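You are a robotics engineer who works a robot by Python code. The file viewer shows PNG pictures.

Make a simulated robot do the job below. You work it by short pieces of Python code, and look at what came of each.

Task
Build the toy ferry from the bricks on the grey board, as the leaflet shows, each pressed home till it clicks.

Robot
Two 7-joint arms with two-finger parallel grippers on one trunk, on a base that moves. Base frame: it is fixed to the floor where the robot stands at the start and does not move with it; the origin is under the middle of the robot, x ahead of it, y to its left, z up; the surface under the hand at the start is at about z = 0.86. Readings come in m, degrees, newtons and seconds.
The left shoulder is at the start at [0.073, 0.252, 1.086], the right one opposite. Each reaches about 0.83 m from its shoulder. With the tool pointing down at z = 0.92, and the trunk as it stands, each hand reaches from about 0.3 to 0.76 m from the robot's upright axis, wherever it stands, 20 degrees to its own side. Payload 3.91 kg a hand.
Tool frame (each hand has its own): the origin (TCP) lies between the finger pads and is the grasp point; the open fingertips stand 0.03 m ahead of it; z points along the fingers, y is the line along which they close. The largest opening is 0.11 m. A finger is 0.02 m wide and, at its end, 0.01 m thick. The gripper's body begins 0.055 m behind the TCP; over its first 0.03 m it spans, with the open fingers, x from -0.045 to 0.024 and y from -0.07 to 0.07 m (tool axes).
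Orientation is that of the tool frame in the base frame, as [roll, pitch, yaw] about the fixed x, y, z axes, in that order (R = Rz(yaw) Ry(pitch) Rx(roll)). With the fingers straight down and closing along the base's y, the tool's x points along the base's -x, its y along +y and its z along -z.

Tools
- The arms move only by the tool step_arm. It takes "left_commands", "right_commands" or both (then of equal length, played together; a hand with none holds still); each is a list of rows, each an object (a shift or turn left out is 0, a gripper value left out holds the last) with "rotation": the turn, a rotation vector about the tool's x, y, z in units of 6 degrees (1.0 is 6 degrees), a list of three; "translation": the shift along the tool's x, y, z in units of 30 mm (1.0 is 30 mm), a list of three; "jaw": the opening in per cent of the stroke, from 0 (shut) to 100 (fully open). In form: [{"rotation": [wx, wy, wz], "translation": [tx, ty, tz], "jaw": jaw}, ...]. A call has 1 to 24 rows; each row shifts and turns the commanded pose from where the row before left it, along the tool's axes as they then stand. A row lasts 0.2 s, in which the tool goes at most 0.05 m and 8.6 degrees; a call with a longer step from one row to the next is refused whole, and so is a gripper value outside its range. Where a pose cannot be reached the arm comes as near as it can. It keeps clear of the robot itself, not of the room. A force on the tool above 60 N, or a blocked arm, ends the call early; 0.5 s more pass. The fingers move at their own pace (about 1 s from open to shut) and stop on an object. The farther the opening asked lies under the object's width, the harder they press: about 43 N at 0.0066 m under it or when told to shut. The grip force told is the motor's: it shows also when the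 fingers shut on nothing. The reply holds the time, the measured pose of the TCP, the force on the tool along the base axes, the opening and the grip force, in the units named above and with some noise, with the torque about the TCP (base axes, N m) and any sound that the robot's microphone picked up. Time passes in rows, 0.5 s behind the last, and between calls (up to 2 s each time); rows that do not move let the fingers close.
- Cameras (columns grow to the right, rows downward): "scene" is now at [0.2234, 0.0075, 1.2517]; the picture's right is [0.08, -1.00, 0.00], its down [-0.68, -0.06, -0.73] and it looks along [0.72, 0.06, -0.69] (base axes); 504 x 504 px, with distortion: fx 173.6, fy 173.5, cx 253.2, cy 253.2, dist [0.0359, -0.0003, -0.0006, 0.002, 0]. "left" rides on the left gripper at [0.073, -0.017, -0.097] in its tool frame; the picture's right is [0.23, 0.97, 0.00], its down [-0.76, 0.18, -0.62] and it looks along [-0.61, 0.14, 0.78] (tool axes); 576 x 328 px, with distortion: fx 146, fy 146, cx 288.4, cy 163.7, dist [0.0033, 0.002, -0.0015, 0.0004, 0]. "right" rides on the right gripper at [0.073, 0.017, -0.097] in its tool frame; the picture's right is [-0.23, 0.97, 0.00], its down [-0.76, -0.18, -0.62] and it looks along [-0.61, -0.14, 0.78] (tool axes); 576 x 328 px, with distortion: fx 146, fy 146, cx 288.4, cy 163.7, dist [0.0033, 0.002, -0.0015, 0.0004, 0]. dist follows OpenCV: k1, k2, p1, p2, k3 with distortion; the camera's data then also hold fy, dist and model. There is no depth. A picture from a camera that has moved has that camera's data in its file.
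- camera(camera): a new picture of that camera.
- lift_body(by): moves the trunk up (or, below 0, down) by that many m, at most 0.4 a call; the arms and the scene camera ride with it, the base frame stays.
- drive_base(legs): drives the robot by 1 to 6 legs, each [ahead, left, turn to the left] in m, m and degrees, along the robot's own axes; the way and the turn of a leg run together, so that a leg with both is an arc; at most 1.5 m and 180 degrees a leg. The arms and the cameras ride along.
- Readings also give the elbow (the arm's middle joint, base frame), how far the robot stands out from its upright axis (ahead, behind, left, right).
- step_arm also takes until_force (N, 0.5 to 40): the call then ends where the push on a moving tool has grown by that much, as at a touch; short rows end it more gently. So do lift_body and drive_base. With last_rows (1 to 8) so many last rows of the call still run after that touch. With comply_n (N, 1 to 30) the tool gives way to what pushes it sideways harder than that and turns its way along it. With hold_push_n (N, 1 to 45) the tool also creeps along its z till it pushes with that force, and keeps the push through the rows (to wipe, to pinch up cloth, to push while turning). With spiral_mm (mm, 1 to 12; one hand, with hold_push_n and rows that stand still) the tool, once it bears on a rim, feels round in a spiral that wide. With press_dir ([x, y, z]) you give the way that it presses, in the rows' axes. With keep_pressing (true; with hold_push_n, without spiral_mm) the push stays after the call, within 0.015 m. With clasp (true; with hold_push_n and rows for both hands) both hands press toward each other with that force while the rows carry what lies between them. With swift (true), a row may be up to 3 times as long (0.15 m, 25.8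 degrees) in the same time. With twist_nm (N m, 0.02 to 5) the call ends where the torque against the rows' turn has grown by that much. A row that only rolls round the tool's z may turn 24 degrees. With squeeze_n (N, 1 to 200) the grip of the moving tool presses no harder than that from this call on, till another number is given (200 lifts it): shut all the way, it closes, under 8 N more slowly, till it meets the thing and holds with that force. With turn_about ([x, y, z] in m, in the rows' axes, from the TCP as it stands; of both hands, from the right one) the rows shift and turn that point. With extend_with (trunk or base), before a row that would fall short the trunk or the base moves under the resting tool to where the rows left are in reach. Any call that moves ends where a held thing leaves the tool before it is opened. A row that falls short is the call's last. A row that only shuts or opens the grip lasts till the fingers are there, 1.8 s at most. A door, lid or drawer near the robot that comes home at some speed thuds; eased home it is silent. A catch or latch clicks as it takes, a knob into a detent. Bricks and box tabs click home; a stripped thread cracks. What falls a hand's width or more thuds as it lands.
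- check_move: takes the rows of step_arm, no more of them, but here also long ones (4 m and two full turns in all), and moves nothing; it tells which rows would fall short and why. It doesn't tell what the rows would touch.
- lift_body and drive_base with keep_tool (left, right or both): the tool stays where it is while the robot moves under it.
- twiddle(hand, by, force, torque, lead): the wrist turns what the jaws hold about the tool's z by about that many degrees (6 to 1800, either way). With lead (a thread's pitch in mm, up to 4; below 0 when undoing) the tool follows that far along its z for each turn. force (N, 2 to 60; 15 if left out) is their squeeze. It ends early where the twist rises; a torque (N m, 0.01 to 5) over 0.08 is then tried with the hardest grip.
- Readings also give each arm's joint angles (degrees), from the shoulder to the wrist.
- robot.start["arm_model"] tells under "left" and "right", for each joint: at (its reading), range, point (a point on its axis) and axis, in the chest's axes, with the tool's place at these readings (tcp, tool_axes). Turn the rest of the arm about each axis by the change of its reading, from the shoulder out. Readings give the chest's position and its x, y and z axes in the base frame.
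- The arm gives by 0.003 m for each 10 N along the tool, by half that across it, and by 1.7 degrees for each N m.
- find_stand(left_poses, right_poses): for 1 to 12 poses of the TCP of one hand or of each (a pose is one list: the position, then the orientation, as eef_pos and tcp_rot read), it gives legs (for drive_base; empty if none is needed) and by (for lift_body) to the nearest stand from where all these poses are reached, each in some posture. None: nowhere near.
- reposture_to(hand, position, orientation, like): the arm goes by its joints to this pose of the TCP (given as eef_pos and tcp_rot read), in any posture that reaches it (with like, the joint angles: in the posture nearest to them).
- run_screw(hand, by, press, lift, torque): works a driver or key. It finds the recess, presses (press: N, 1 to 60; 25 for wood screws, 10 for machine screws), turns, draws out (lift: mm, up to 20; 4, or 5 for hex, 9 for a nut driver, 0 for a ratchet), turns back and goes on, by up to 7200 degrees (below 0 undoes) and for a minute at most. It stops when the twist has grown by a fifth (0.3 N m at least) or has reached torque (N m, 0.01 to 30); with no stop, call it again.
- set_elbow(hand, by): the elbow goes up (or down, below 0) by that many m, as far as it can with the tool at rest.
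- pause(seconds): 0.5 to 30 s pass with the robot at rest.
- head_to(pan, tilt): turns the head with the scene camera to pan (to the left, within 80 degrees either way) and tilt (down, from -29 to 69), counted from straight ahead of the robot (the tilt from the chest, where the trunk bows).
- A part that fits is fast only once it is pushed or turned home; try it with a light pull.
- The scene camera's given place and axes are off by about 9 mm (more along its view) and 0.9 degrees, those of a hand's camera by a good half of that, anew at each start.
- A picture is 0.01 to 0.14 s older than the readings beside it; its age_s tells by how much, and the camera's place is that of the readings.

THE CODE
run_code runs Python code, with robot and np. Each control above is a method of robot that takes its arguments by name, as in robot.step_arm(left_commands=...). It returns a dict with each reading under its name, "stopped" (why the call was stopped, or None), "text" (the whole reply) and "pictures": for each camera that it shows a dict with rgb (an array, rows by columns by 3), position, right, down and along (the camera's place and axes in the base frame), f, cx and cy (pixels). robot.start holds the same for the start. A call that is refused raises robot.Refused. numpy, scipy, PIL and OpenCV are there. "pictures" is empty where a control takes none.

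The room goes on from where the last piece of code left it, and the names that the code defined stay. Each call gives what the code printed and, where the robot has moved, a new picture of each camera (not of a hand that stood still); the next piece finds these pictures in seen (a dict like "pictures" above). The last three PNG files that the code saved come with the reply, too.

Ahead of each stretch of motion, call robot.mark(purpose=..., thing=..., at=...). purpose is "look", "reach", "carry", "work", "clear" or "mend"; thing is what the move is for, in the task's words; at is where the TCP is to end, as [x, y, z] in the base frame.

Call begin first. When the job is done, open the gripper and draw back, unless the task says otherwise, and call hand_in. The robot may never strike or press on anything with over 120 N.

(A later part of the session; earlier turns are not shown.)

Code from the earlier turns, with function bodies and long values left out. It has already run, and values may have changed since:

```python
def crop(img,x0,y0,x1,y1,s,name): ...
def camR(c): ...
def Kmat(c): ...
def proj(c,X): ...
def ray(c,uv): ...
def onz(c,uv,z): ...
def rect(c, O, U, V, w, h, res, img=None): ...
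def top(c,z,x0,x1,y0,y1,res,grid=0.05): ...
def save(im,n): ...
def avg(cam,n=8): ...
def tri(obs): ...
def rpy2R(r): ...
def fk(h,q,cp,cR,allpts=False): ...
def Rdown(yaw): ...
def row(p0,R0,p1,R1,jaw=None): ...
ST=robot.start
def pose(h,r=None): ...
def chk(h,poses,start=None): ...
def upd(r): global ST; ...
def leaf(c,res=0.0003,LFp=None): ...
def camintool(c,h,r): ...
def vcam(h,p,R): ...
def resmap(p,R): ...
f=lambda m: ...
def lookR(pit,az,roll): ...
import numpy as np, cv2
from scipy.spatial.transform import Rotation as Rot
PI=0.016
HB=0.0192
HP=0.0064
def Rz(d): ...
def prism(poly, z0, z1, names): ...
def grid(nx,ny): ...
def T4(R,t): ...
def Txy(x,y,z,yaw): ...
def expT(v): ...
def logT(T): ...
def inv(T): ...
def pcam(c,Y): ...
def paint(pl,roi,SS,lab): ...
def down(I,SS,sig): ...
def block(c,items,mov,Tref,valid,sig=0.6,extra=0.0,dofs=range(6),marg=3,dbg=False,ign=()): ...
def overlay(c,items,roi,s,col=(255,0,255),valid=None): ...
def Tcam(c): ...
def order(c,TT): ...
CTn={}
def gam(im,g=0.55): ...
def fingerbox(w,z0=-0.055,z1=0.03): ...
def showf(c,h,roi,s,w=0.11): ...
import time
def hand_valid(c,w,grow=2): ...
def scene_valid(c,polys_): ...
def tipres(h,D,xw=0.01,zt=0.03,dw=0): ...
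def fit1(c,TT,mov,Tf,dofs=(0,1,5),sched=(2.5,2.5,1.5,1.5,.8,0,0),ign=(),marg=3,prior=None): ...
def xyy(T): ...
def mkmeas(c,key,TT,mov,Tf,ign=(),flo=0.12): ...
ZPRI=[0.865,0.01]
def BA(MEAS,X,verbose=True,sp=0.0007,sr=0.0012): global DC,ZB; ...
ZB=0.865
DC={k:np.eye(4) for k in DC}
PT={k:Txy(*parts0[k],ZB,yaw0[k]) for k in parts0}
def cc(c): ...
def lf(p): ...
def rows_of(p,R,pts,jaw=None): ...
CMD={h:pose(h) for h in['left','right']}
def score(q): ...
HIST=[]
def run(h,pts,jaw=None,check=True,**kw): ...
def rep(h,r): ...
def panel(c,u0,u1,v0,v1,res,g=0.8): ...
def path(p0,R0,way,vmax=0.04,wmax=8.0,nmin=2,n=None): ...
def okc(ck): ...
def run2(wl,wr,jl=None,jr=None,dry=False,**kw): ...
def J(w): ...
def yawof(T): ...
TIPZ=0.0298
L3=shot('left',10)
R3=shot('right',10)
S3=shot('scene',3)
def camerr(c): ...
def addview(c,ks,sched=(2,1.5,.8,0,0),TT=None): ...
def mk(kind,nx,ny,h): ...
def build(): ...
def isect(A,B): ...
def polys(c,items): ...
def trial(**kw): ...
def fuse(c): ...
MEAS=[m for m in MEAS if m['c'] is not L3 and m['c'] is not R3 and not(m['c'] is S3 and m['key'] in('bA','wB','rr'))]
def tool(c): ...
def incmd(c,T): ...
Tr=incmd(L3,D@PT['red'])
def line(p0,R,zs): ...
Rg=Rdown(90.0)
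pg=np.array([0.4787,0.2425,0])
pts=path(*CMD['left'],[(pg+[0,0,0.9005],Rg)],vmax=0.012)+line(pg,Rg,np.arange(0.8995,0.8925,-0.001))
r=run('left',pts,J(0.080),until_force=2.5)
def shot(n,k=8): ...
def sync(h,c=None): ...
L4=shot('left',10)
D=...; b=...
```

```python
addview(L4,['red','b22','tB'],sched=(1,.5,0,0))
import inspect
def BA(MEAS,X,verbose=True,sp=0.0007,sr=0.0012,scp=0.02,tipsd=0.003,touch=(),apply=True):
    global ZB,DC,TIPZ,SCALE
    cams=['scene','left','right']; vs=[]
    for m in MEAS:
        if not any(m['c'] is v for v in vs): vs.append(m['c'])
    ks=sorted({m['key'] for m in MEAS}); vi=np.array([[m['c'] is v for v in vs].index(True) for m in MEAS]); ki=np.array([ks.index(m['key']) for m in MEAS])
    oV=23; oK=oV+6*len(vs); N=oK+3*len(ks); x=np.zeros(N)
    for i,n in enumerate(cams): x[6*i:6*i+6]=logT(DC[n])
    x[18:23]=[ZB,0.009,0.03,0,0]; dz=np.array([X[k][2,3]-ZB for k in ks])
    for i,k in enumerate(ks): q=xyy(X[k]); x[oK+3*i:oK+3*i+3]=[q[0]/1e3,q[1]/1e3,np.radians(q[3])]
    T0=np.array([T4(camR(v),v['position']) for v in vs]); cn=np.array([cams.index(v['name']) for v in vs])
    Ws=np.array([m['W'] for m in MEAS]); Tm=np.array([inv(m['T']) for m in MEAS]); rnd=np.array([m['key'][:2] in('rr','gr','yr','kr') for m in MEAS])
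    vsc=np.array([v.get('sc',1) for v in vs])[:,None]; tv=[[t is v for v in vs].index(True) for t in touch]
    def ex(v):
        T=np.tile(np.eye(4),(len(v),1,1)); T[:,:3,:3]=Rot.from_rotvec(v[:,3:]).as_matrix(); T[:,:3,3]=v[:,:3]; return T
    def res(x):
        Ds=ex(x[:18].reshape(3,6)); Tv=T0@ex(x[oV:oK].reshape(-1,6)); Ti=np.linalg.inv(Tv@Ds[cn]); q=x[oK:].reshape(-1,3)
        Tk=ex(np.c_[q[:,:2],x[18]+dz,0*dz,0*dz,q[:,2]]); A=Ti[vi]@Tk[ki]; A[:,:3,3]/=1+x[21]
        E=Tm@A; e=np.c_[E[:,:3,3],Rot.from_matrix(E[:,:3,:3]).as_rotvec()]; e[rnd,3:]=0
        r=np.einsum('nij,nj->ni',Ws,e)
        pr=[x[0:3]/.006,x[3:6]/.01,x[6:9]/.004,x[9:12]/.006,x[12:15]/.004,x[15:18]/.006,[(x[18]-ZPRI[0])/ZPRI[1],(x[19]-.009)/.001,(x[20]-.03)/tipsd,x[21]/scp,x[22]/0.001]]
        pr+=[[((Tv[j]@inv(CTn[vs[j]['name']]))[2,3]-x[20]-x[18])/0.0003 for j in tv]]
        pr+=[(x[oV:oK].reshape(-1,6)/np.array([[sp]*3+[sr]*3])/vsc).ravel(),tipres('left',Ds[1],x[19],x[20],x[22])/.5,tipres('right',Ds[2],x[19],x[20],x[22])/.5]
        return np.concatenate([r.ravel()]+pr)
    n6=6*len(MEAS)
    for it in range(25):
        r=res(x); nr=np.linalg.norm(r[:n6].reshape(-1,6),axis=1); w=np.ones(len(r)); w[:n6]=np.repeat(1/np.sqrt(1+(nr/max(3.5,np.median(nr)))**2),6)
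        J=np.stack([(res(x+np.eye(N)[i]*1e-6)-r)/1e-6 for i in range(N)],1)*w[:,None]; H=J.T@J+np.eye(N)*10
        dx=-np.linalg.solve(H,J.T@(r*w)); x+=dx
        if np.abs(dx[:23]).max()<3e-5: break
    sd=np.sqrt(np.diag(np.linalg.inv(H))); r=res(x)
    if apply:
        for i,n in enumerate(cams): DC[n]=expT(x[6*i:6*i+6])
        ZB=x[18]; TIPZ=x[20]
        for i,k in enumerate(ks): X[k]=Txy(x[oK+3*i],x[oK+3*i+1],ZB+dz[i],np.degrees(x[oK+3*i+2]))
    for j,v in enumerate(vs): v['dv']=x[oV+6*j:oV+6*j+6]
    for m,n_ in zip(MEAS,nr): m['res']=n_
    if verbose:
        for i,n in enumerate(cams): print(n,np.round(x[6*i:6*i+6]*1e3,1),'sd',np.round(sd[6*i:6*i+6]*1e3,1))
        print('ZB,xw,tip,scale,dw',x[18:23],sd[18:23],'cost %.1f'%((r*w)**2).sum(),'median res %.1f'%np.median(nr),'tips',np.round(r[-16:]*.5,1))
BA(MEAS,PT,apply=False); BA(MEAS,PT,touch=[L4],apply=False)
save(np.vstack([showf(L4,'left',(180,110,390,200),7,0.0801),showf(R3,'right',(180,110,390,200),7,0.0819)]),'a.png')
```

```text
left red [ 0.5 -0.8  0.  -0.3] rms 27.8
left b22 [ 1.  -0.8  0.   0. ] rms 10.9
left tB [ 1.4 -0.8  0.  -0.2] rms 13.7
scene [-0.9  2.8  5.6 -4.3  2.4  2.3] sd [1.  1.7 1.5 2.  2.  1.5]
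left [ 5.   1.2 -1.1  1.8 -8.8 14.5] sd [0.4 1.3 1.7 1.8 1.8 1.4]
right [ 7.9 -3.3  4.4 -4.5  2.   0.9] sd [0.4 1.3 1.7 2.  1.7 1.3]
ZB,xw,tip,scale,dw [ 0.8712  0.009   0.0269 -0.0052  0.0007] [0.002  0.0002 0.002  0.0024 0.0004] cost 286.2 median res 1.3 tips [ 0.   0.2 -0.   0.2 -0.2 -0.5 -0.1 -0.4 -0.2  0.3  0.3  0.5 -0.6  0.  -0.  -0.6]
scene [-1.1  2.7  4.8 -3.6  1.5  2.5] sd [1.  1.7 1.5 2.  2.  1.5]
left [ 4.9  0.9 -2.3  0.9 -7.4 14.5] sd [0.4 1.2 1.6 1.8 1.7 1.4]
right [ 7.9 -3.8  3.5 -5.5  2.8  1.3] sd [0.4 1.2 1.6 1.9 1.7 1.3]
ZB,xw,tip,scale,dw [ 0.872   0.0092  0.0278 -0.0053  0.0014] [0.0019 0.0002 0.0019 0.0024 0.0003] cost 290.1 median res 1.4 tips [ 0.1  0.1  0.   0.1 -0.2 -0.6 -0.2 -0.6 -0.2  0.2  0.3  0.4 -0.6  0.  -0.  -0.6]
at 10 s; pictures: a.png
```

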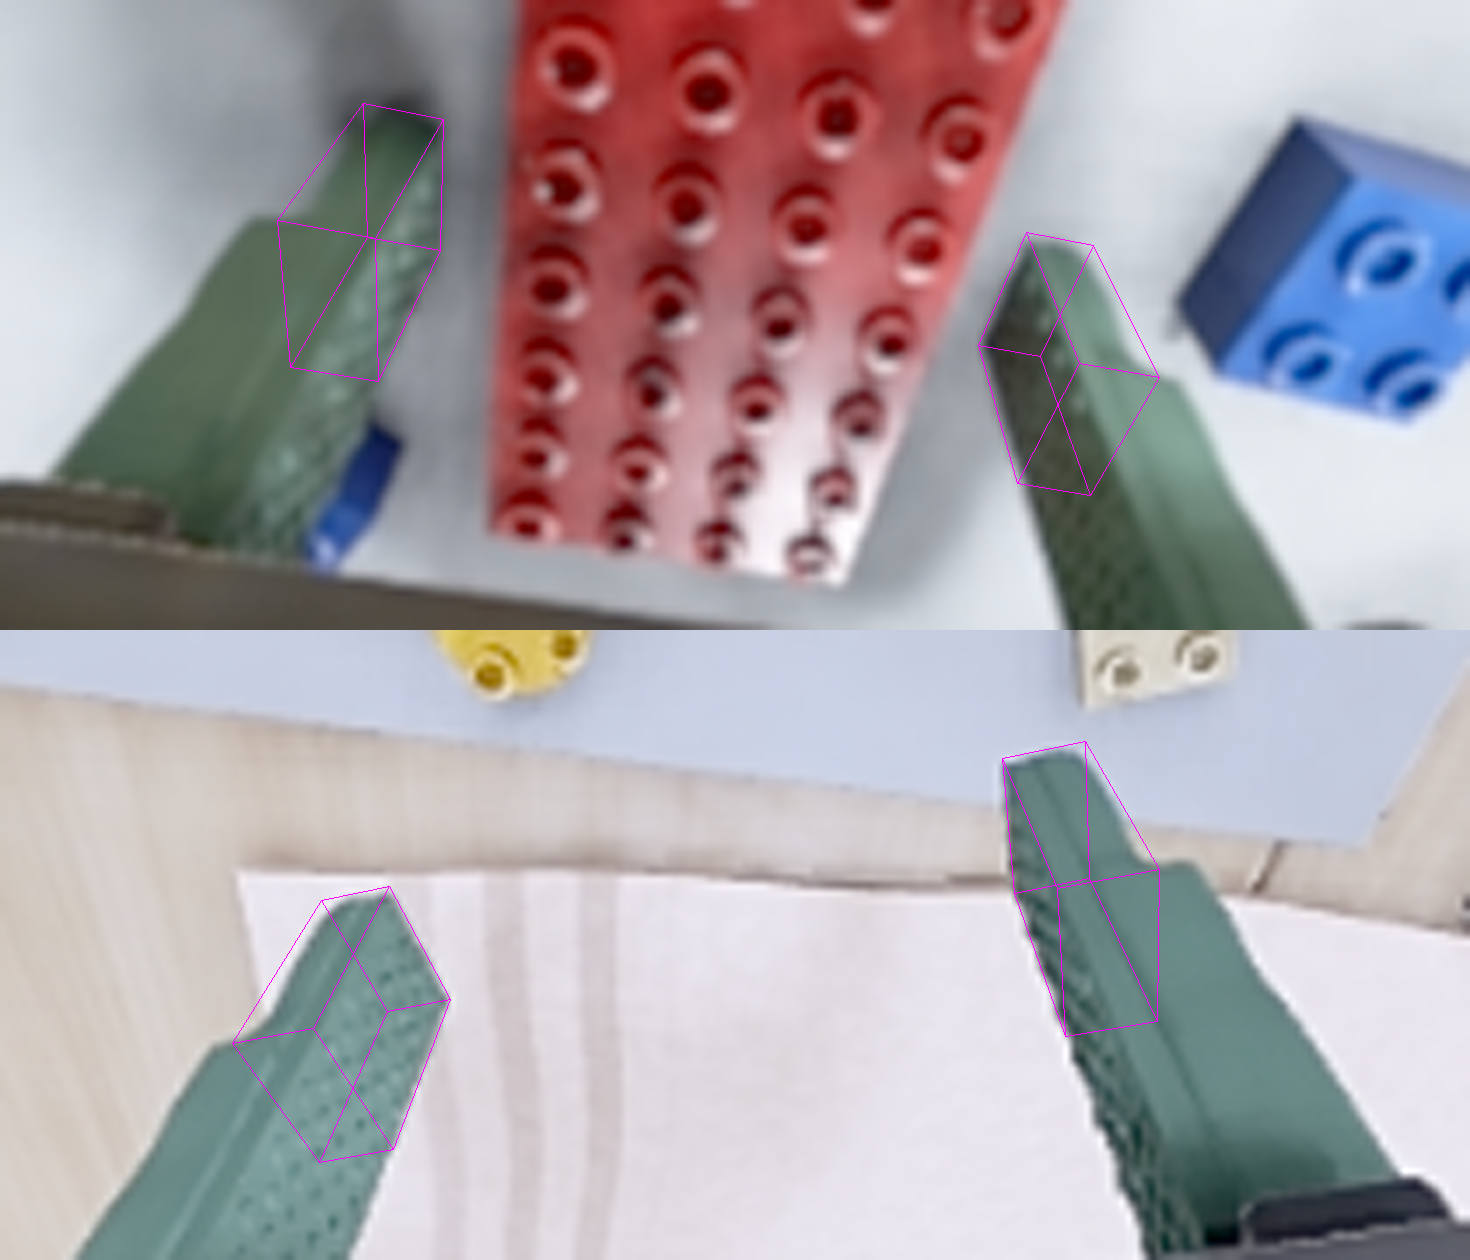

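```python
BA(MEAS,PT,touch=[L4],scp=0.001,tipsd=0.001)
for k in PT: PT[k][2,3]=ZB
CMD['left']=(np.r_[CMD['left'][0][:2],0.9003],CMD['left'][1])
def grip(h,lift=0.0):
    p,R=CMD[h]; rows=[]
    if lift: rows.append(row(p,R,p+[0,0,lift],R))
    rows.append({'jaw':0.0})
    r=upd(robot.step_arm(**{h+'_commands':rows})); CMD[h]=(p+[0,0,lift],R); rep(h,r); return r
r=grip('left',0.0006)
L5=shot('left',10)
D,b=fit1(L5,PT,['red'],PT['red'],dofs=(0,1,2,5),sched=(1.5,1,.5,0,0,0)); Tt=inv(tool(L5))@D@PT['red']; print(np.round(Tt[:3,3]*1e3,2),np.round(Rot.from_matrix(Tt[:3,:3]).as_euler('xyz',degrees=True),2),tool(L5)[:3,3])
if 0.058<r['left_grip_width']<0.066:
    p,R=CMD['left']; site=np.array([0.600,0.005,p[2]])
    robot.mark(purpose='carry',thing='red 4x8 plate',at=site.tolist())
    pts=path(p,R,[(p+[0,0,0.045],R,0.025),(site+[0,0.01,0.045],R),(site+[0,0,0.006],R,0.02)])
    r=run('left',pts); print(r['left_joint angles'])
```

```text
scene [-1.1  3.6  5.5 -3.9  1.5  2.4] sd [1.  1.2 1.  2.  2.  1.5]
left [ 4.9 -0.2 -1.3  1.  -7.2 14.3] sd [0.4 0.7 0.9 1.8 1.7 1.4]
right [ 7.9 -4.8  4.5 -5.7  2.9  1.4] sd [0.4 0.7 1.  1.9 1.7 1.3]
ZB,xw,tip,scale,dw [ 0.8702  0.0092  0.0295 -0.0007  0.0015] [0.001  0.0002 0.0009 0.0009 0.0003] cost 296.6 median res 1.4 tips [ 0.1  0.1  0.   0.1 -0.2 -0.6 -0.2 -0.5 -0.2  0.2  0.3  0.3 -0.6 -0.  -0.  -0.7]
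left t 10.8 p [478.1 243.  900.5] err [-0.6  0.5 -0.4] [ 0.  -0.2  0.2] F [-0.2, 0.0, 0.5] M [-0.02, 0.0, 0.01] w 0.0626 g 43.1 | stopped: None ["left joints allow a turn about the tool's z of: [160.0, -180.0]"]
[ 1.42 -0.17 31.39] [-179.82    0.02    0.12] [0.478  0.2426 0.9009]
left t 13.7 p [599.6   3.6 905.5] err [-0.4 -1.4 -1.4] [ 0.  -0.2  0.2] F [-0.7, 0.2, -0.9] M [0.01, -0.01, 0.0] w 0.0626 g 43.1 | stopped: None ["left joints allow a turn about the tool's z of: [160.0, -180.0]"]
[118.5, 8.0, -85.5, 86.1, 87.4, -94.1, -12.0]
at 14 s; pictures: scene, left
```

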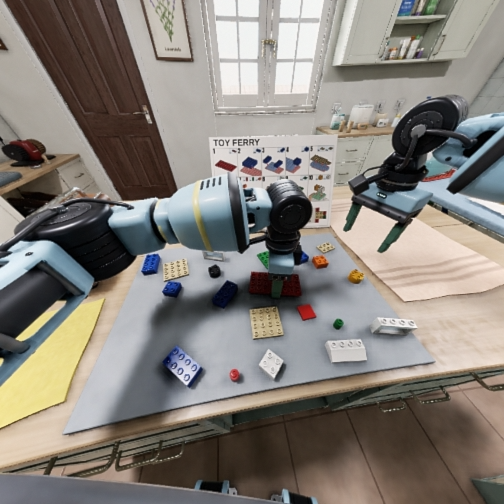

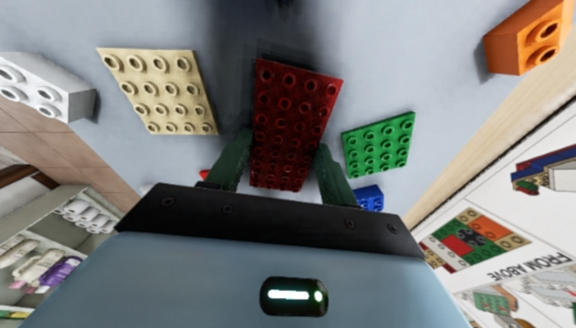

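```python
L6=shot('left',10)
def intool(c,T): 
    Tt=inv(tool(c))@T; return np.r_[np.round(Tt[:3,3]*1e3,2),np.round(Rot.from_matrix(np.diag([1,-1,-1.])@Tt[:3,:3]).as_euler('xyz',degrees=True),2)]
Th=tool(L6)@Tt; TT={**PT,'red':Th}
D,b=fit1(L6,TT,['red'],Th,dofs=(0,1,2,5),sched=(1,.5,0,0)); print('in hand',intool(L6,D@Th)); INH=inv(tool(L6))@D@Th
PT['os']=Txy(0.742,0.116,ZB,145)
addview(L6,['tA','gp','w22','os'],sched=(3,2,2,1.5,1,.5,0,0),TT={**PT,'red':D@Th})
save(overlay(L6,order(L6,{**PT,**L6['fit'],'red':D@Th}),(0,0,576,220),3,valid=L6['valid']),'a.png')
def touch(h,dz_free,dz_max,f=3.0,step=0.001,dxy=(0,0),R1=None,after=None,jaw=None):
    """go down dz_free, then in short rows to dz_max, till the force has grown by f"""
    p,R=CMD[h]; R1=R if R1 is None else R1; q=p+[dxy[0],dxy[1],0]
    pts=path(p,R,[(q-[0,0,dz_free],R1)],vmax=0.008,nmin=1) if (dz_free>0 or np.any(dxy)) else []
    pts+=line(q,R1,q[2]-np.arange(dz_free+step,dz_max+1e-9,step))
    rows=rows_of(p,R,pts,jaw); kw={}
    if after: rows+=after; kw['last_rows']=len(after)
    r=upd(robot.step_arm(**{h+'_commands':rows},until_force=f,**kw)); CMD[h]=(np.r_[q[:2],pose(h,r)[0][2]],R1); HIST.append((h,r['text'])); rep(h,r); return r
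r=touch('left',0.003,0.010,f=3)
```

```text
in hand [ 1.16  0.18 32.06  0.18 -0.02  0.38]
left tA [ 0.5 -0.3  0.   0.1] rms 20.7
left gp [-1.5 -0.3  0.   0.1] rms 12.7
left w22 [ 0.8  0.1  0.  -0. ] rms 19.5
left os [-5.1  1.4  0.   6.8] rms 30.9
left t 15.8 p [599.7   3.7 900.4] err [-0.3 -1.3  0. ] [ 0.  -0.2  0.2] F [0.2, 0.1, -0.5] M [0.04, 0.04, 0.01] w 0.0626 g 42.5 | stopped: stopped in row 8 (left hand): the force on the tool changed by as much as was asked; the commanded pose now lies on the row's line, as far along as the tool got ["left joints allow a turn about the tool's z of: [160.0, -190.0]", "stopped in row 8 (left hand): the force on the tool changed by as much as was asked; the commanded pose now lies on the row's line, as far along as the tool got"]
at 16 s; pictures: scene, left, a.png
```

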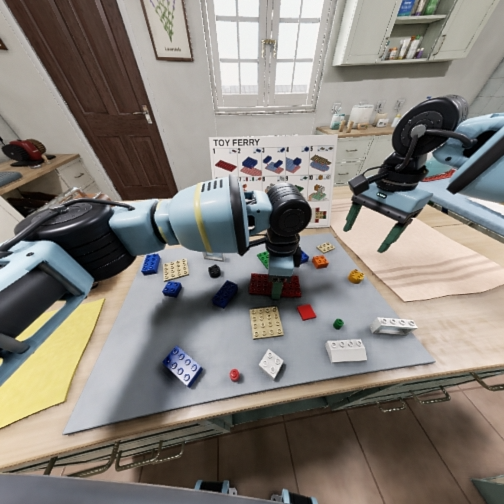

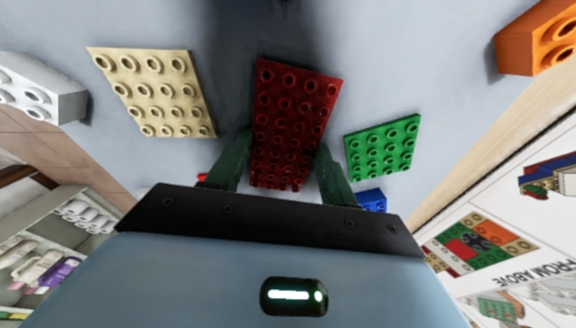

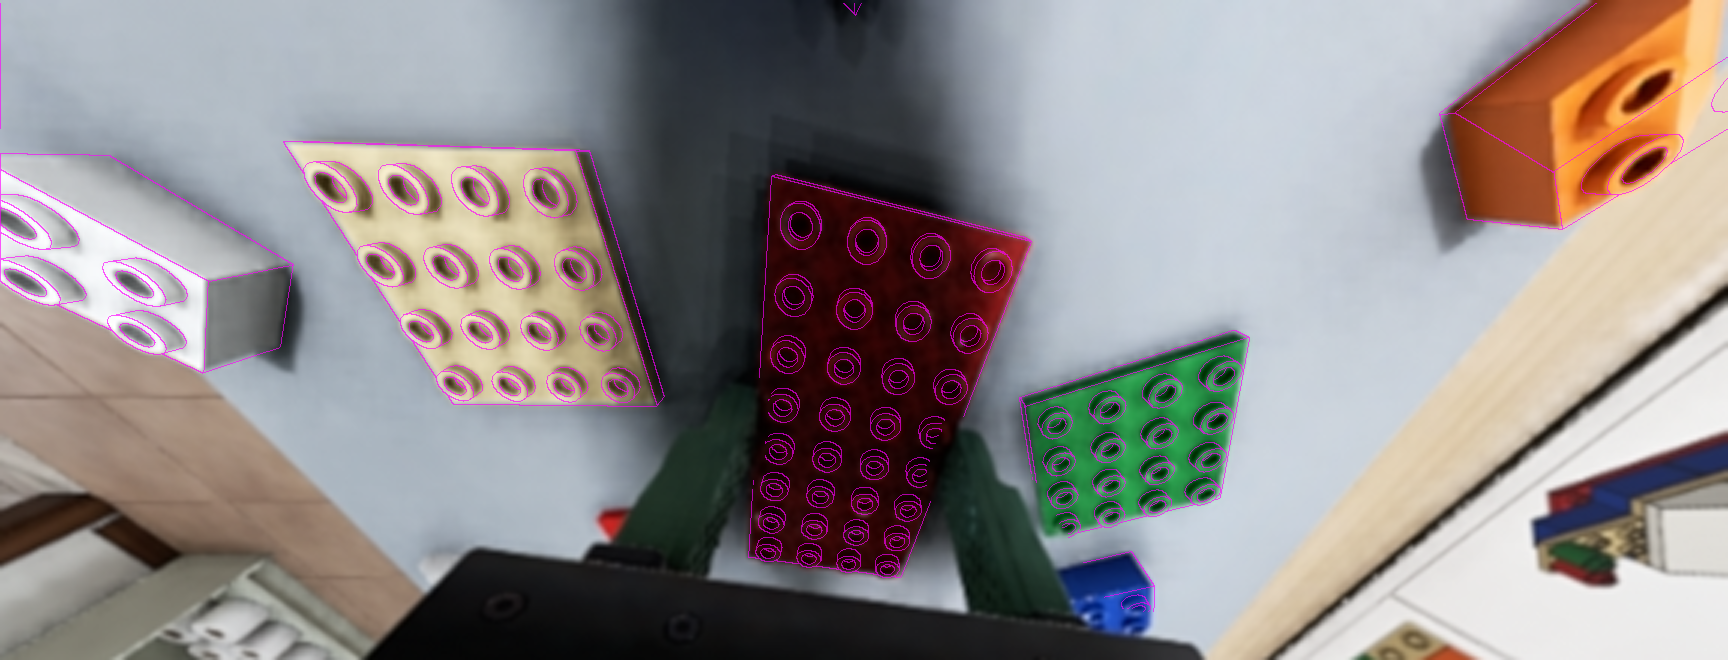

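```python
L7=shot('left',10)
Th=tool(L7)@INH; TT={**PT,'red':Th}
D,b=fit1(L7,TT,['red'],Th,dofs=(0,1,2,5),sched=(1,.5,0,0)); print('in hand',intool(L7,D@Th),xyy(D@Th)); q=xyy(D@Th)
# model frame: origin under the red plate's middle, x toward the bow, y to port
MF=Txy(q[0]/1e3,q[1]/1e3,ZB,q[3]-180); del PT['red']
def MP(col,rowc,z,yaw): return Txy((col-4.5)*PI,(rowc-1.5)*PI,z,yaw)
Z1=HP; Z2=Z1+HB; Z3=Z2+HP; Z4=Z3+2*HB; Z5=Z4+HP
PLAN=dict(red=MP(4.5,1.5,0,0),bA=MP(3.5,2.5,Z1,0),bD=MP(3.5,0.5,Z1,0),bB=MP(6.5,1.5,Z1,90),bC=MP(0.5,1.5,Z1,90),b22=MP(8.5,1.5,Z1,0),
 tA=MP(5.5,1.5,Z2,0),tB=MP(1.5,1.5,Z2,0),t23=MP(9,1.5,Z2,0),o22=MP(0.5,1.5,Z3,0),ws=MP(6.5,1.5,Z3,0),os=MP(0.5,1.5,Z3+HB,180),rr=MP(10,2,Z3,0),gr=MP(10,1,Z3,0),
 wA=MP(3.5,3,Z3,0),wB=MP(3.5,0,Z3,0),gp=MP(3.5,1.5,Z4,0),yr=MP(2.5,1.5,Z5,0),w22=MP(4.5,1.5,Z5,0),kr=MP(2.5,1.5,Z5+HB,0),rt=MP(4.5,1.5,Z5+HB,0))
BUILT=['red']
def world(): return {**PT,**{k:MF@PLAN[k] for k in BUILT}}
for y in(55,145,235,325):
    T=Txy(0.738,0.117,ZB,y); D,b=fit1(L7,{**world(),'os':T},['os'],T,sched=(3,2,1.5,1,0,0)); print(y,xyy(D@T),b['rms'])
MEAS=[m for m in MEAS if m['key']!='os']; XB={**PT,'red':Txy(0.479,0.2415,ZB,90)}; BA(MEAS,XB,touch=[L4],scp=0.001,tipsd=0.001)
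for k in PT: PT[k]=XB[k]; PT[k][2,3]=ZB
def leave(h,wopen,way,wnext,up=0.03,dry=False,**kw):
    """open, rise, and go on along way; the fingers take the next width on the way"""
    p,R=CMD[h]; pts=path(p,R,[(p+[0,0,up],R,0.022)]+way); n=len(pts)
    k0=next(i for i,(q,_) in enumerate(pts) if q[2]-p[2]>up*0.9)+1
    jaw=[J(wopen)]*k0+[J(wnext)]*(n-k0)
    rows=[{'jaw':J(wopen)}]+rows_of(p,R,pts,jaw[:n])
    ck=robot.check_move(**{h+'_commands':rows})
    if dry: print(len(rows),ck['text']); return
    if not okc(ck): raise RuntimeError(ck['text'])
    r=upd(robot.step_arm(**{h+'_commands':rows},**kw)); CMD[h]=pts[-1]; HIST.append((h,r['text'])); rep(h,r); return r
def rep(h,r):
    p,R=pose(h,r); extra=[l for l in r['text'].split('\n') if not any(l.startswith(a) for a in('left_','right_','left joints','right joints','clock','trunk','robot x','stands','chest','head','stopped in'))]
    print(h,'t',r['clock'],'p',np.round(p*1e3,1),'err',np.round((p-CMD[h][0])*1e3,1),np.round(Rot.from_matrix(R@CMD[h][1].T).as_rotvec(degrees=True),2),'F',r[h+'_ft_force'],'M',r[h+'_moment'],'w',r[h+'_grip_width'],'g',r[h+'_grasp_force'],'j',np.round(r[h+'_joint angles']).astype(int),'| stopped:',r['stopped'],extra)
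CMD['left']=(CMD['left'][0]+[-0.0003,-0.0011,0],rpy2R([179.85,0,90.15]))
ZT=ZB+TIPZ
hv=np.r_[PT['bA'][:2,3],ZT+0.040]; Rh=Rdown(yawof(PT['bA'])); print(hv,yawof(PT['bA']))
robot.mark(purpose='reach',thing='blue 2x4 brick',at=hv.tolist())
r=leave('left',0.076,[(hv+[0.03,-0.02,0.012],Rh),(hv,Rh)],0.052,up=0.045)
```

```text
in hand [ 1.49  0.19 31.6   0.18 -0.02  0.42] [600.2346   5.776  868.9906  90.5829]
55 [738.6765 118.3575 870.2228  59.8113] 18.414724293001843
145 [736.5075 118.2272 870.2228 151.0639] 30.98128870529729
235 [ 737.0537  114.7861  870.2228 -125.3982] 32.487695796802626
325 [738.812  118.1563 870.2228 -31.4245] 16.41379541090563
scene [-1.1  3.5  5.6 -4.7  1.7  2.6] sd [1.  1.2 1.  2.  1.9 1.5]
left [ 5.  -0.1 -1.5  1.2 -7.6 14.7] sd [0.4 0.7 0.9 1.8 1.5 1.2]
right [ 7.8 -4.7  4.6 -5.2  2.8  1.6] sd [0.4 0.7 0.9 1.8 1.6 1.3]
ZB,xw,tip,scale,dw [ 0.87    0.0092  0.0295 -0.0006  0.0015] [0.001  0.0002 0.0009 0.0009 0.0003] cost 299.3 median res 1.4 tips [ 0.1  0.2  0.1  0.2 -0.3 -0.6 -0.3 -0.5 -0.1  0.1  0.4  0.3 -0.6 -0.  -0.  -0.7]
[0.4044 0.1724 0.9396] 61.990722287028554
left t 18.7 p [404.8 174.1 938.7] err [ 0.4  1.7 -0.9] [-0.04  0.14 -0.29] F [0.0, 0.1, 0.4] M [0.01, -0.01, -0.03] w 0.0515 g 0.0 j [120  41 -78 143  99 -97 -16] | stopped: None []
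at 19 s; pictures: scene, left
```

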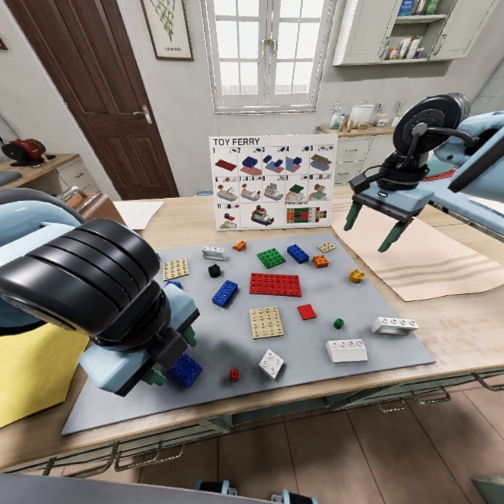

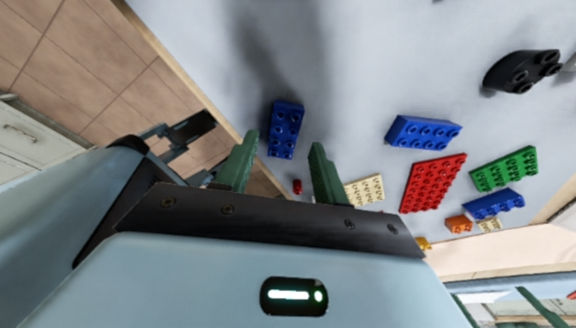

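```python
def see_part(h,k,sched=(2,1.5,1,.5,0,0),show=True,n=10):
    c=shot(h,n); W=world()
    D,b=fit1(c,W,[k],W[k],sched=sched); T=D@W[k]; W[k]=T
    D2,b2=fit1(c,W,[k],T,dofs=(0,1,2,5),sched=(.5,0,0)); T2=D2@T
    print(k,'moved',np.round(xyy(T)-xyy(PT[k]),1),'free z',np.round(xyy(T2)-xyy(T),1),'rms %.1f %.1f'%(b['rms'],b2['rms']),'in tool',intool(c,T),'cmd err',np.round((tool(c)[:3,3]-c['cmd'][:3,3])*1e3,1))
    PT[k]=T
    if show:
        x0,y0,x1,y1=b['roi']; roi=(max(x0-40,0),max(y0-15,0),min(x1+40,576),min(y1+25,328)); s=int(min(8,700/(roi[2]-roi[0])))
        c2=dict(c); c2['rgb']=gam(c['rgb'],0.7)
        save(np.hstack([overlay(c2,order(c,W),roi,s,valid=c['valid']),overlay(c2,[],roi,s)]),'a.png')
    return c,T,T2
c,T,T2=see_part('left','bA')
```

```text
bA moved [-1.3  1.9  0.   0.9] free z [ 0.1  0.2  0.5 -0.1] rms 14.0 13.9 in tool [-0.62 -1.59 69.56 -0.03 -0.1   1.14] cmd err [0.5 1.8 0. ]
at 19 s; pictures: a.png
```

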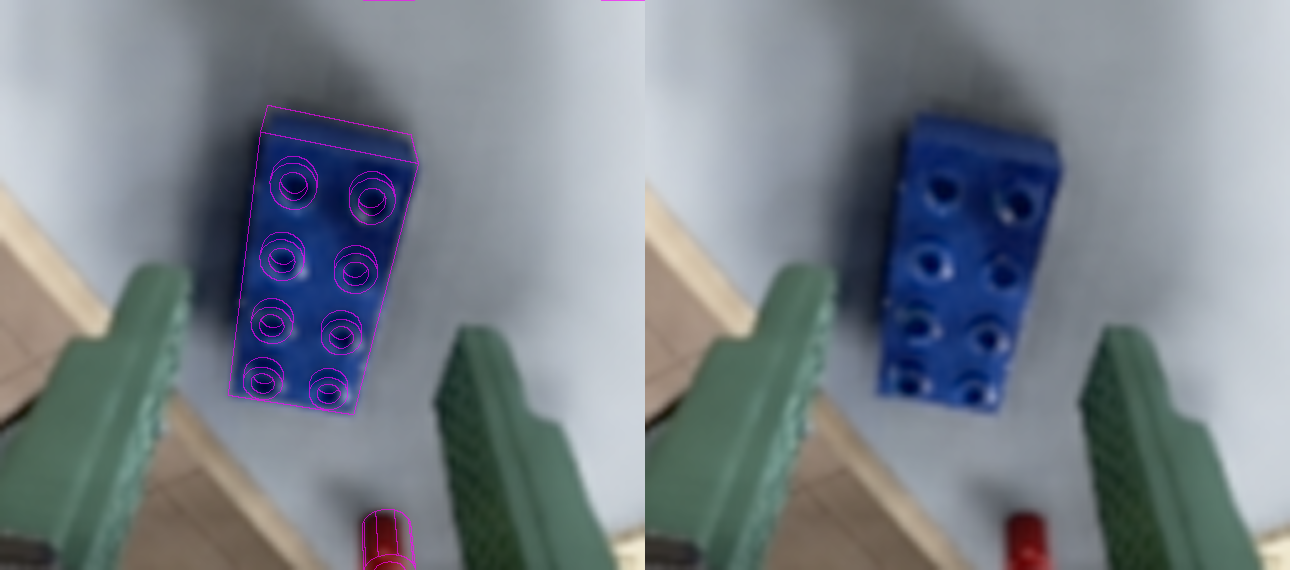

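```python
def go_grip(h,c,T,dyaw=0,off=(0,0),tip=0.007,w=None):
    Tc=incmd(c,T); p=(Tc@[off[0],off[1],0,1])[:3]; p[2]+=TIPZ+tip
    e=Rot.from_matrix(tool(c)[:3,:3]@c['cmd'][:3,:3].T).as_rotvec(); Rg=Rot.from_rotvec(-e*[0.6,0.6,1]).as_matrix()@Rdown(yawof(T)+dyaw)
    p0,R0_=CMD[h]; mid=np.r_[p[:2],p0[2]-0.35*(p0[2]-p[2])]
    pts=path(p0,R0_,[(mid,Rg,0.015),(p,Rg,0.015)]); rows=rows_of(p0,R0_,pts,None if w is None else J(w))
    ck=robot.check_move(**{h+'_commands':rows})
    if not okc(ck): raise RuntimeError(ck['text'])
    rows+=[{'translation':[0,0,0]},{'jaw':0.0}]
    r=upd(robot.step_arm(**{h+'_commands':rows})); CMD[h]=pts[-1]; HIST.append((h,r['text'])); rep(h,r); return r
def inhand(h,k,Tguess=None,zfix=None,show='a.png',c=None,dofs=(0,1,2,5)):
    c=c or shot(h,12); W=world(); T=W[k] if Tguess is None else tool(c)@Tguess; W[k]=T
    D,b=fit1(c,W,[k],T,sched=(1.5,1,.5,0,0)); T1=D@T; W[k]=T1
    D,b2=fit1(c,W,[k],T1,dofs=dofs,sched=(.5,0,0,0)); T2=D@T1
    print(k,'z fixed',intool(c,T1),'rms %.1f'%b['rms'],'| free',intool(c,T2),'rms %.1f'%b2['rms'])
    if show:
        x0,y0,x1,y1=b['roi']; roi=(max(x0-20,0),max(y0-15,0),min(x1+20,576),min(y1+15,328)); s=int(min(10,750/(roi[2]-roi[0])))
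        c2=dict(c); c2['rgb']=gam(c['rgb'],0.6); W[k]=T2
        save(np.hstack([overlay(c2,order(c,W),roi,s,valid=c['valid']),overlay(c2,[],roi,s)]),show)
    return c,inv(tool(c))@T1,inv(tool(c))@T2
r=go_grip('left',c,T)
cg,I1,I2=inhand('left','bA')
```

```text
left t 20.5 p [403.7 173.1 907.2] err [1.  0.5 0.7] [ 0.    0.13 -0.13] F [-0.2, -0.5, -0.2] M [-0.02, 0.05, -0.03] w 0.03 g 42.8 j [116  41 -82 144  92 -96 -14] | stopped: None []
bA z fixed [ 0.03 -1.83 36.48 -0.14 -0.01  2.53] rms 14.7 | free [-1.24 -1.97 38.1  -0.14 -0.01  3.28] rms 14.4
at 20 s; pictures: scene, left, a.png
```

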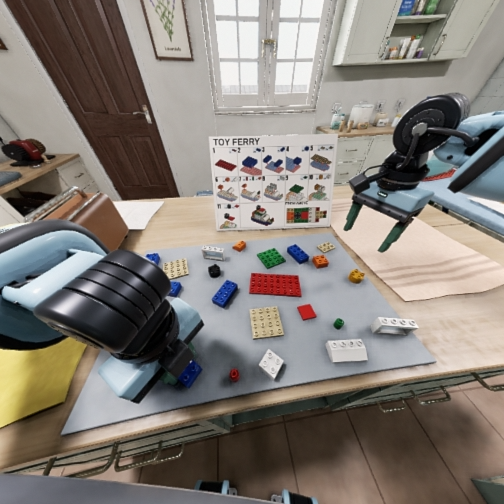

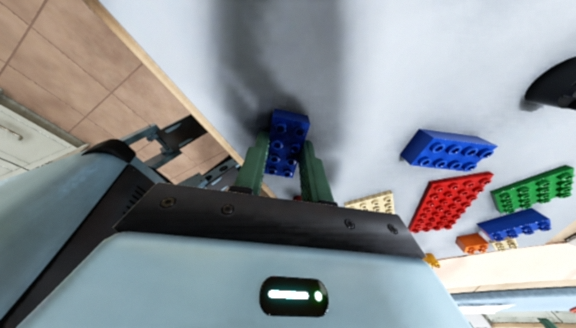

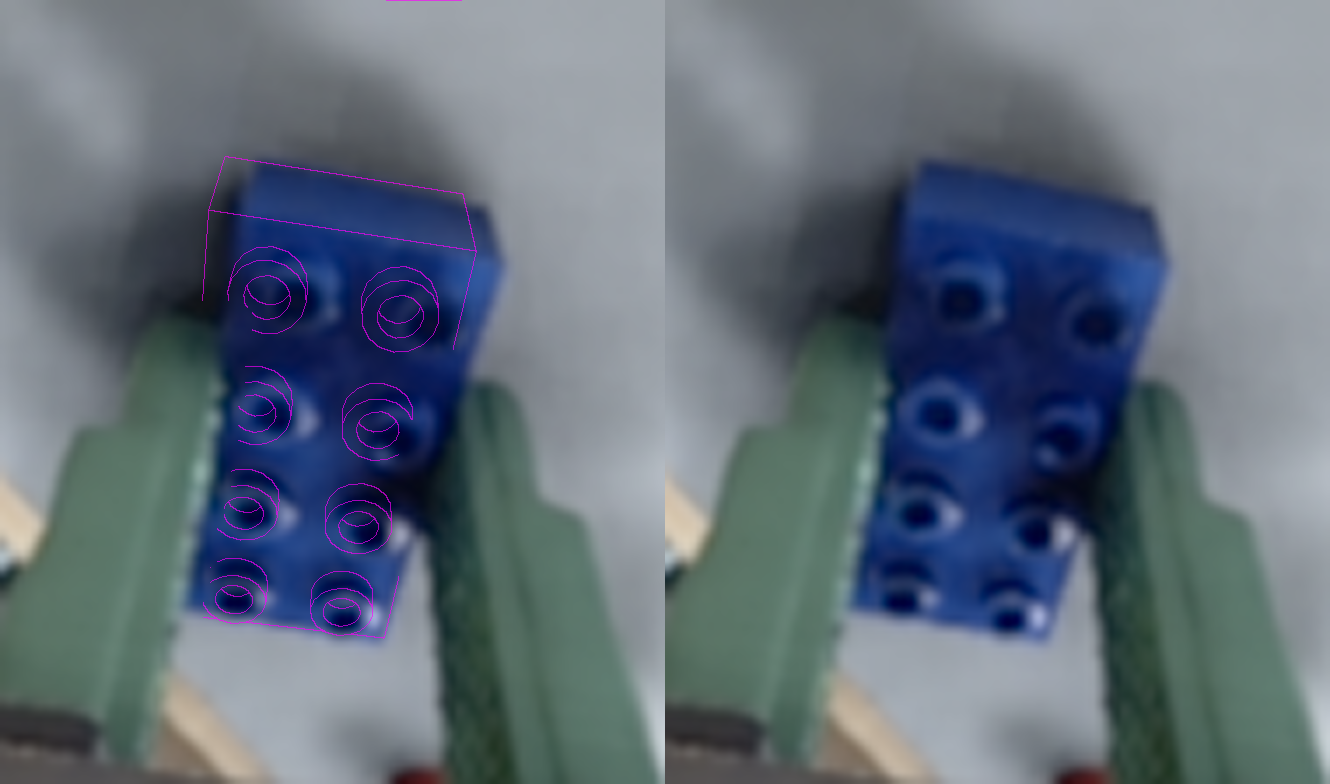

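```python
src3=r'''
OPP=np.array([[1/3,1/3,1/3],[.7,-.7,0],[-.45,-.45,.9]])
HPS=1.8; WY=0.9
def block(c,items,mov,Tref,valid,sig=0.6,extra=0.0,dofs=range(6),marg=3,dbg=False,ign=()):
    pl=polys(c,items); Pm=[p[1] for p in pl if p[0][0] in mov]
    if not Pm: return None
    Pm=np.concatenate(Pm); Hh,Ww=c['rgb'].shape[:2]; mg=int(marg+2*extra+0.5)
    x0,y0=np.maximum(np.floor(Pm.min(0)).astype(int)-mg-2,0); x1,y1=np.minimum(np.ceil(Pm.max(0)).astype(int)+mg+3,[Ww,Hh])
    if x1-x0<6 or y1-y0<6: return None
    roi=(x0,y0,x1,y1); ar=(x1-x0)*(y1-y0); SS=8 if ar<3000 else 6 if ar<9000 else 4
    near={p[0][0] for p in pl if p[1][:,0].max()>x0 and p[1][:,0].min()<x1 and p[1][:,1].max()>y0 and p[1][:,1].min()<y1}
    items=[it for it in items if it[0] in near]; pl=[p for p in pl if p[0][0] in near]
    lab={}; L=paint(pl,roi,SS,lab); n=len(lab); keys=list(lab); lab['_fixed']=1
    s=np.hypot(sig,extra); img=c['rgb'][y0:y1,x0:x1].astype(np.float32)
    if extra>0: img=cv2.GaussianBlur(img,(0,0),extra,borderType=cv2.BORDER_REPLICATE)
    cnt=np.bincount(L.ravel(),minlength=n+1); Z=np.zeros(img.shape[:2],np.float32)
    cov=np.stack([down((L==i).astype(np.float32),SS,s) if cnt[i] else Z for i in range(n+1)],-1)
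    ism=np.array([False]+[k[0] in mov for k in keys])
    mm=cv2.resize(ism[L].astype(np.float32),(x1-x0,y1-y0),interpolation=cv2.INTER_AREA)>0.3
    W=cv2.dilate(mm.astype(np.uint8),cv2.getStructuringElement(cv2.MORPH_ELLIPSE,(2*mg+1,2*mg+1)))>0
    vv=valid[y0:y1,x0:x1]
    if extra>0: vv=cv2.erode(vv,np.ones((2*int(extra+.5)+1,)*2,np.uint8))
    W&=vv>0
    if len(ign):
        isi=np.array([False]+[k[0] in ign for k in keys]); W&=~(cv2.dilate((cov[...,isi].sum(-1)>0.1).astype(np.uint8),np.ones((3,3),np.uint8))>0)
    if (W&mm).sum()<max(12,0.08*mm.sum()): return None
    Wf=W.astype(np.float32); sg=[HPS+1.5*extra,2.2*HPS+2*extra]
    nb=[np.maximum(cv2.GaussianBlur(Wf,(0,0),q,borderType=cv2.BORDER_CONSTANT),1e-6) for q in sg]
    def hp(I,j):
        I=I.reshape(I.shape[0],I.shape[1],-1).astype(np.float32)
        Bl=cv2.GaussianBlur(I*Wf[...,None],(0,0),sg[j],borderType=cv2.BORDER_CONSTANT).reshape(I.shape)
        return (I-0.97*Bl/nb[j][...,None])[W].astype(np.float64)
    M=OPP*np.array([WY,1,1])[:,None]; io=img@M.T; cj=[0,1,1]
    A=[hp(cov,0),hp(cov,1)]; B=np.c_[hp(io[...,0],0),hp(io[...,1:],1)]
    Dm=[]
    for k in near:
        ii=[i+1 for i,q in enumerate(keys) if q[0]==k]
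        for i in ii:
            d=np.zeros(n+1); d[ii]=-1/len(ii); d[i]+=1; Dm.append(d*0.12)
    Dm=np.array(Dm); Pr=Dm.T@Dm+1e-5*np.eye(n+1); w=np.ones(len(B))
    for it in range(3):
        AtA=[(a*w[:,None]).T@a+Pr*q for a,q in zip(A,(1,4))]
        col=np.stack([np.linalg.solve(AtA[cj[j]],(A[cj[j]]*w[:,None]).T@B[:,j]) for j in range(3)],1)
        r=B-np.stack([A[cj[j]]@col[:,j] for j in range(3)],1)
        e=np.linalg.norm(r,axis=1); sc=max(2.0*np.median(e),3.); w=1/(1+(e/sc)**2)**0.7
    lut=np.zeros((256,3),np.float32); lut[:n+1]=col
    def ren(dv):
        D=Tref@expT(dv)@inv(Tref)
        Lq=paint(polys(c,[(k,D@T if k in mov else T) for k,T in items]),roi,SS,lab)
        return down(cv2.merge([cv2.LUT(Lq,lut[:,j].copy()) for j in range(3)]),SS,s)
    dist=np.linalg.norm(Tref[:3,3]); st=0.4*dist/c['f']; rad=max(0.008,(Pm.max(0)-Pm.min(0)).max()/2*dist/c['f']*0.8)
    J=np.zeros((6,)+B.shape)
    for i in dofs:
        dv=np.zeros(6); dv[i]=st if i<3 else st/rad
        dI=(ren(dv)-ren(-dv))/(2*dv[i]); J[i]=np.c_[hp(dI[...,0],0),hp(dI[...,1:],1)]
        for j in range(3): a=A[cj[j]]; J[i][:,j]-=a@np.linalg.solve(AtA[cj[j]],(a*w[:,None]).T@J[i][:,j])
    Jw=(J*np.sqrt(w)[None,:,None]).reshape(6,-1); rw=(r*np.sqrt(w)[:,None]).ravel(); var=(rw**2).mean()
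    out=dict(H=Jw@Jw.T/var,g=Jw@rw/var,rms=np.sqrt((r**2).mean()),n=len(B),roi=roi,frac=(W&mm).sum()/mm.sum(),ex=1-(r**2*w[:,None]).sum()/(B**2*w[:,None]).sum())
    return out
'''
open('bricks3.py','w').write(src3); exec(src3)
t0=time.time(); cg,I1,I2=inhand('left','bA',c=cg); print(time.time()-t0)
Tq=Txy(*PT['bA'][:3,3],yawof(PT['bA']))
for cq in (L5,L6,L7):
    Th=tool(cq)@INH; D,b=fit1(cq,{'red':Th},['red'],Th,dofs=(0,1,2,5),sched=(1,.5,0,0,0)); print(intool(cq,D@Th),b['rms'],b['ex'],np.sqrt(np.diag(np.linalg.inv(b['H'][np.ix_([0,1,2,5],[0,1,2,5])])))*1e3)
```

```text
bA z fixed [-0.46  0.02 36.48 -0.14 -0.01 -0.25] rms 4.7 | free [-0.88  0.1  37.11 -0.14 -0.01 -0.24] rms 4.7
1.271538257598877
[ 1.6   0.07 30.47  0.18 -0.02  0.16] 7.167914669700098 0.6987680328196157 [0.011  0.0083 0.0208 0.1745]
[ 1.56  0.05 30.53  0.18 -0.02  0.19] 3.960390822872409 0.6928520142456304 [0.0105 0.0083 0.0215 0.1744]
[ 1.63  0.02 30.34  0.18 -0.02  0.15] 3.8908984176868877 0.6974532452253117 [0.0111 0.008  0.0217 0.1727]
at 20 s; pictures: a.png
```

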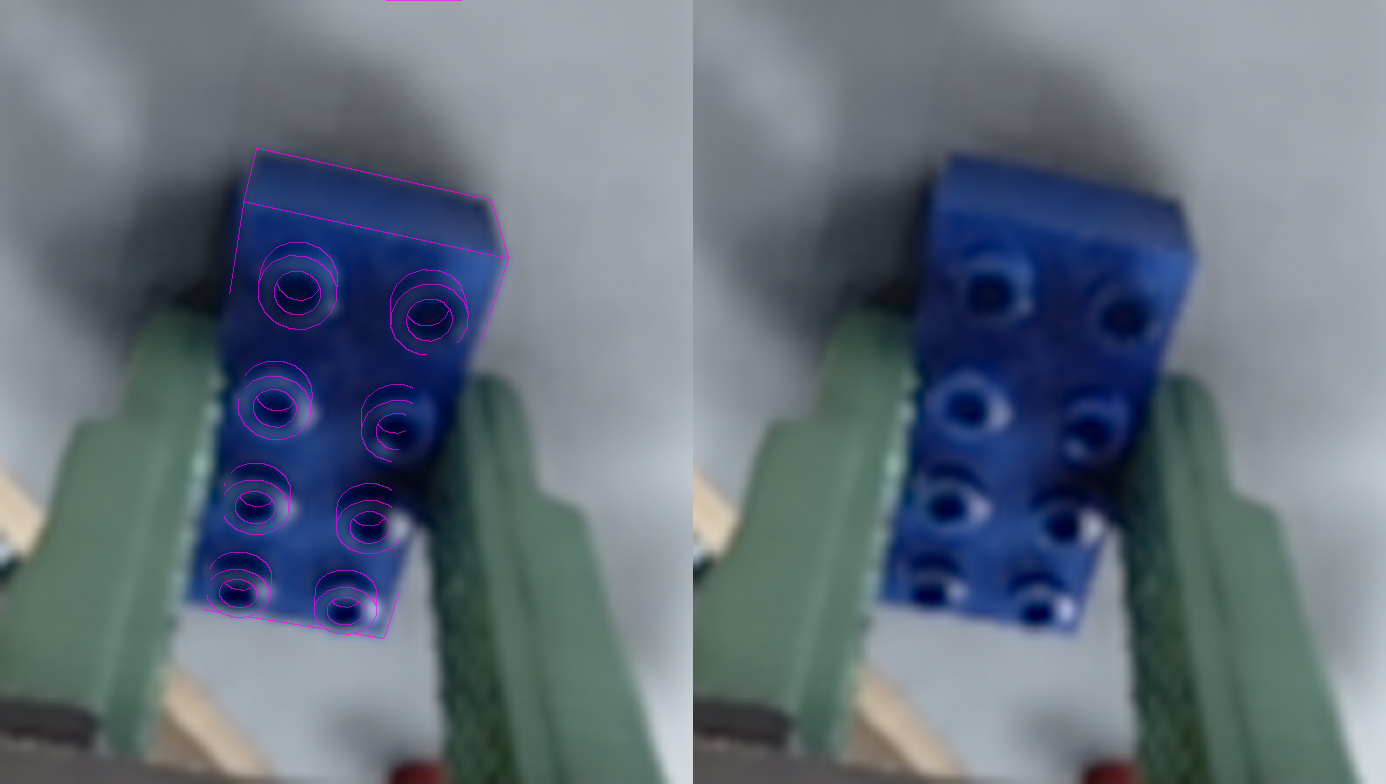

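```python
def nearest_target(k,toolyaw,I,sym):
    best=None
    for a in range(0,360,sym):
        Tp=PLAN[k]@Txy(0,0,0,a); y=yawof(MF@Tp@inv(I)); d=abs((y-toolyaw+180)%360-180)
        if best is None or d<best[0]: best=(d,Tp)
    return best[1]
def carry(h,k,I,toolyaw,sym,zc,hover=0.008,via=(),dry=False,thing=None,up=None):
    """zc: height of the part's foot over the board on the way"""
    global JOB
    Tp=nearest_target(k,toolyaw,I,sym); Tt=MF@Tp@inv(I); p,R=CMD[h]; Rt=Tt[:3,:3]; pt=Tt[:3,3]+[0,0,hover]
    zt=ZB+I[2,3]+zc; d=pt[:2]-p[:2]; d/=np.linalg.norm(d)
    way=[(np.r_[p[:2],p[2]+(up if up is not None else min(zt-p[2],0.035))],R,0.025)]+list(via)
    if zt>pt[2]+0.004: way+=[(np.r_[pt[:2]-d*0.012,zt],Rt),(pt,Rt,0.02)]
    else: way+=[(np.r_[pt[:2]-d*0.02,pt[2]+0.012],Rt),(pt,Rt,0.02)]
    pts=path(p,R,way)
    if dry: print(len(pts),robot.check_move(**{h+'_commands':rows_of(p,R,pts[:24])})['text']); return pts
    robot.mark(purpose='carry',thing=thing,at=Tt[:3,3].tolist()); JOB=dict(h=h,k=k,I=I,Tp=Tp,thing=thing)
    return run(h,pts)
def aim(show='a.png',c=None,zw=0.5,mov=None,fit_part=True):
    """measure the held part and the model in one picture; gives the shift that puts the part over its place"""
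    global MF
    h,k,I=JOB['h'],JOB['k'],JOB['I']; c=c or shot(h,12); W=world(); W[k]=tool(c)@I; mov=mov or BUILT
    D,b=fit1(c,W,mov,MF,sched=(2,1.5,1,.5,0,0)); M1=D@MF; W.update({q:M1@PLAN[q] for q in BUILT})
    if fit_part:
        D,bp=fit1(c,W,[k],W[k],sched=(.7,0,0)); W[k]=D@W[k]
    P1=W[k]
    D,b2=fit1(c,W,mov,M1,dofs=(0,1,2,5),sched=(.5,0,0,0)); M2=D@M1; W.update({q:M2@PLAN[q] for q in BUILT})
    if fit_part:
        D,bp=fit1(c,W,[k],W[k],dofs=(0,1,2,5),sched=(0,0,0)); P2=D@W[k]
    else: P2=P1; bp=dict(ex=0)
    print('model moved',np.round(xyy(M1)-xyy(MF),2),'free z',np.round(xyy(M2)-xyy(M1),2),'ex %.2f'%b2['ex'],'| part',intool(c,P1),intool(c,P2)[[0,1,2,5]],'ex %.2f'%bp['ex'])
    E={}
    for nm,M_,P_ in(('fix/fix',M1,P1),('free/fix',M2,P1),('free/free',M2,P2)):
        e=xyy(M_@JOB['Tp'])-xyy(P_); e[3]=(e[3]+180)%360-180; E[nm]=e; print('  ',nm,'target minus part',np.round(e,2))
    MF=M1; JOB.update(c=c,E=E,P=P1,M2=M2)
    if show:
        x0,y0,x1,y1=b['roi']; roi=(max(x0-10,0),max(y0-10,0),min(x1+10,576),min(y1+10,230)); s=int(min(8,800/(roi[2]-roi[0]),1000/(roi[3]-roi[1])))
        c2=dict(c); c2['rgb']=gam(c['rgb'],0.6); A=overlay(c2,order(c,W),roi,max(s,3),valid=c['valid']); B=overlay(c2,[],roi,max(s,3))
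        save(np.hstack([A,B]) if A.shape[1]<900 else np.vstack([A,B]),show)
    return E
Ia=I1.copy(); Ia[:3,3]=(I1[:3,3]+I2[:3,3])/2
r=carry('left','bA',Ia,90,180,0.038,thing='blue 2x4 brick')
E=aim()
```

```text
left t 22.8 p [614.3  23.2 919.8] err [-1.8  0.6 -1.6] [-0.09  0.06 -0.33] F [-0.6, -1.0, 0.2] M [-0.01, -0.01, 0.0] w 0.03 g 43.4 j [120  10 -84  85  89 -96 -15] | stopped: None []
model moved [-0.6   0.85  0.   -0.21] free z [-0.07 -0.31 -0.6  -0.01] ex 0.81 | part [-0.9   0.16 36.79 -0.14 -0.01  0.1 ] [-0.95  0.15 36.88  0.07] ex 0.79
   fix/fix target minus part [-0.06  0.83 -7.35 -0.26]
   free/fix target minus part [-0.13  0.51 -7.95 -0.27]
   free/free target minus part [-0.12  0.56 -7.87 -0.24]
at 23 s; pictures: scene, left, a.png
```

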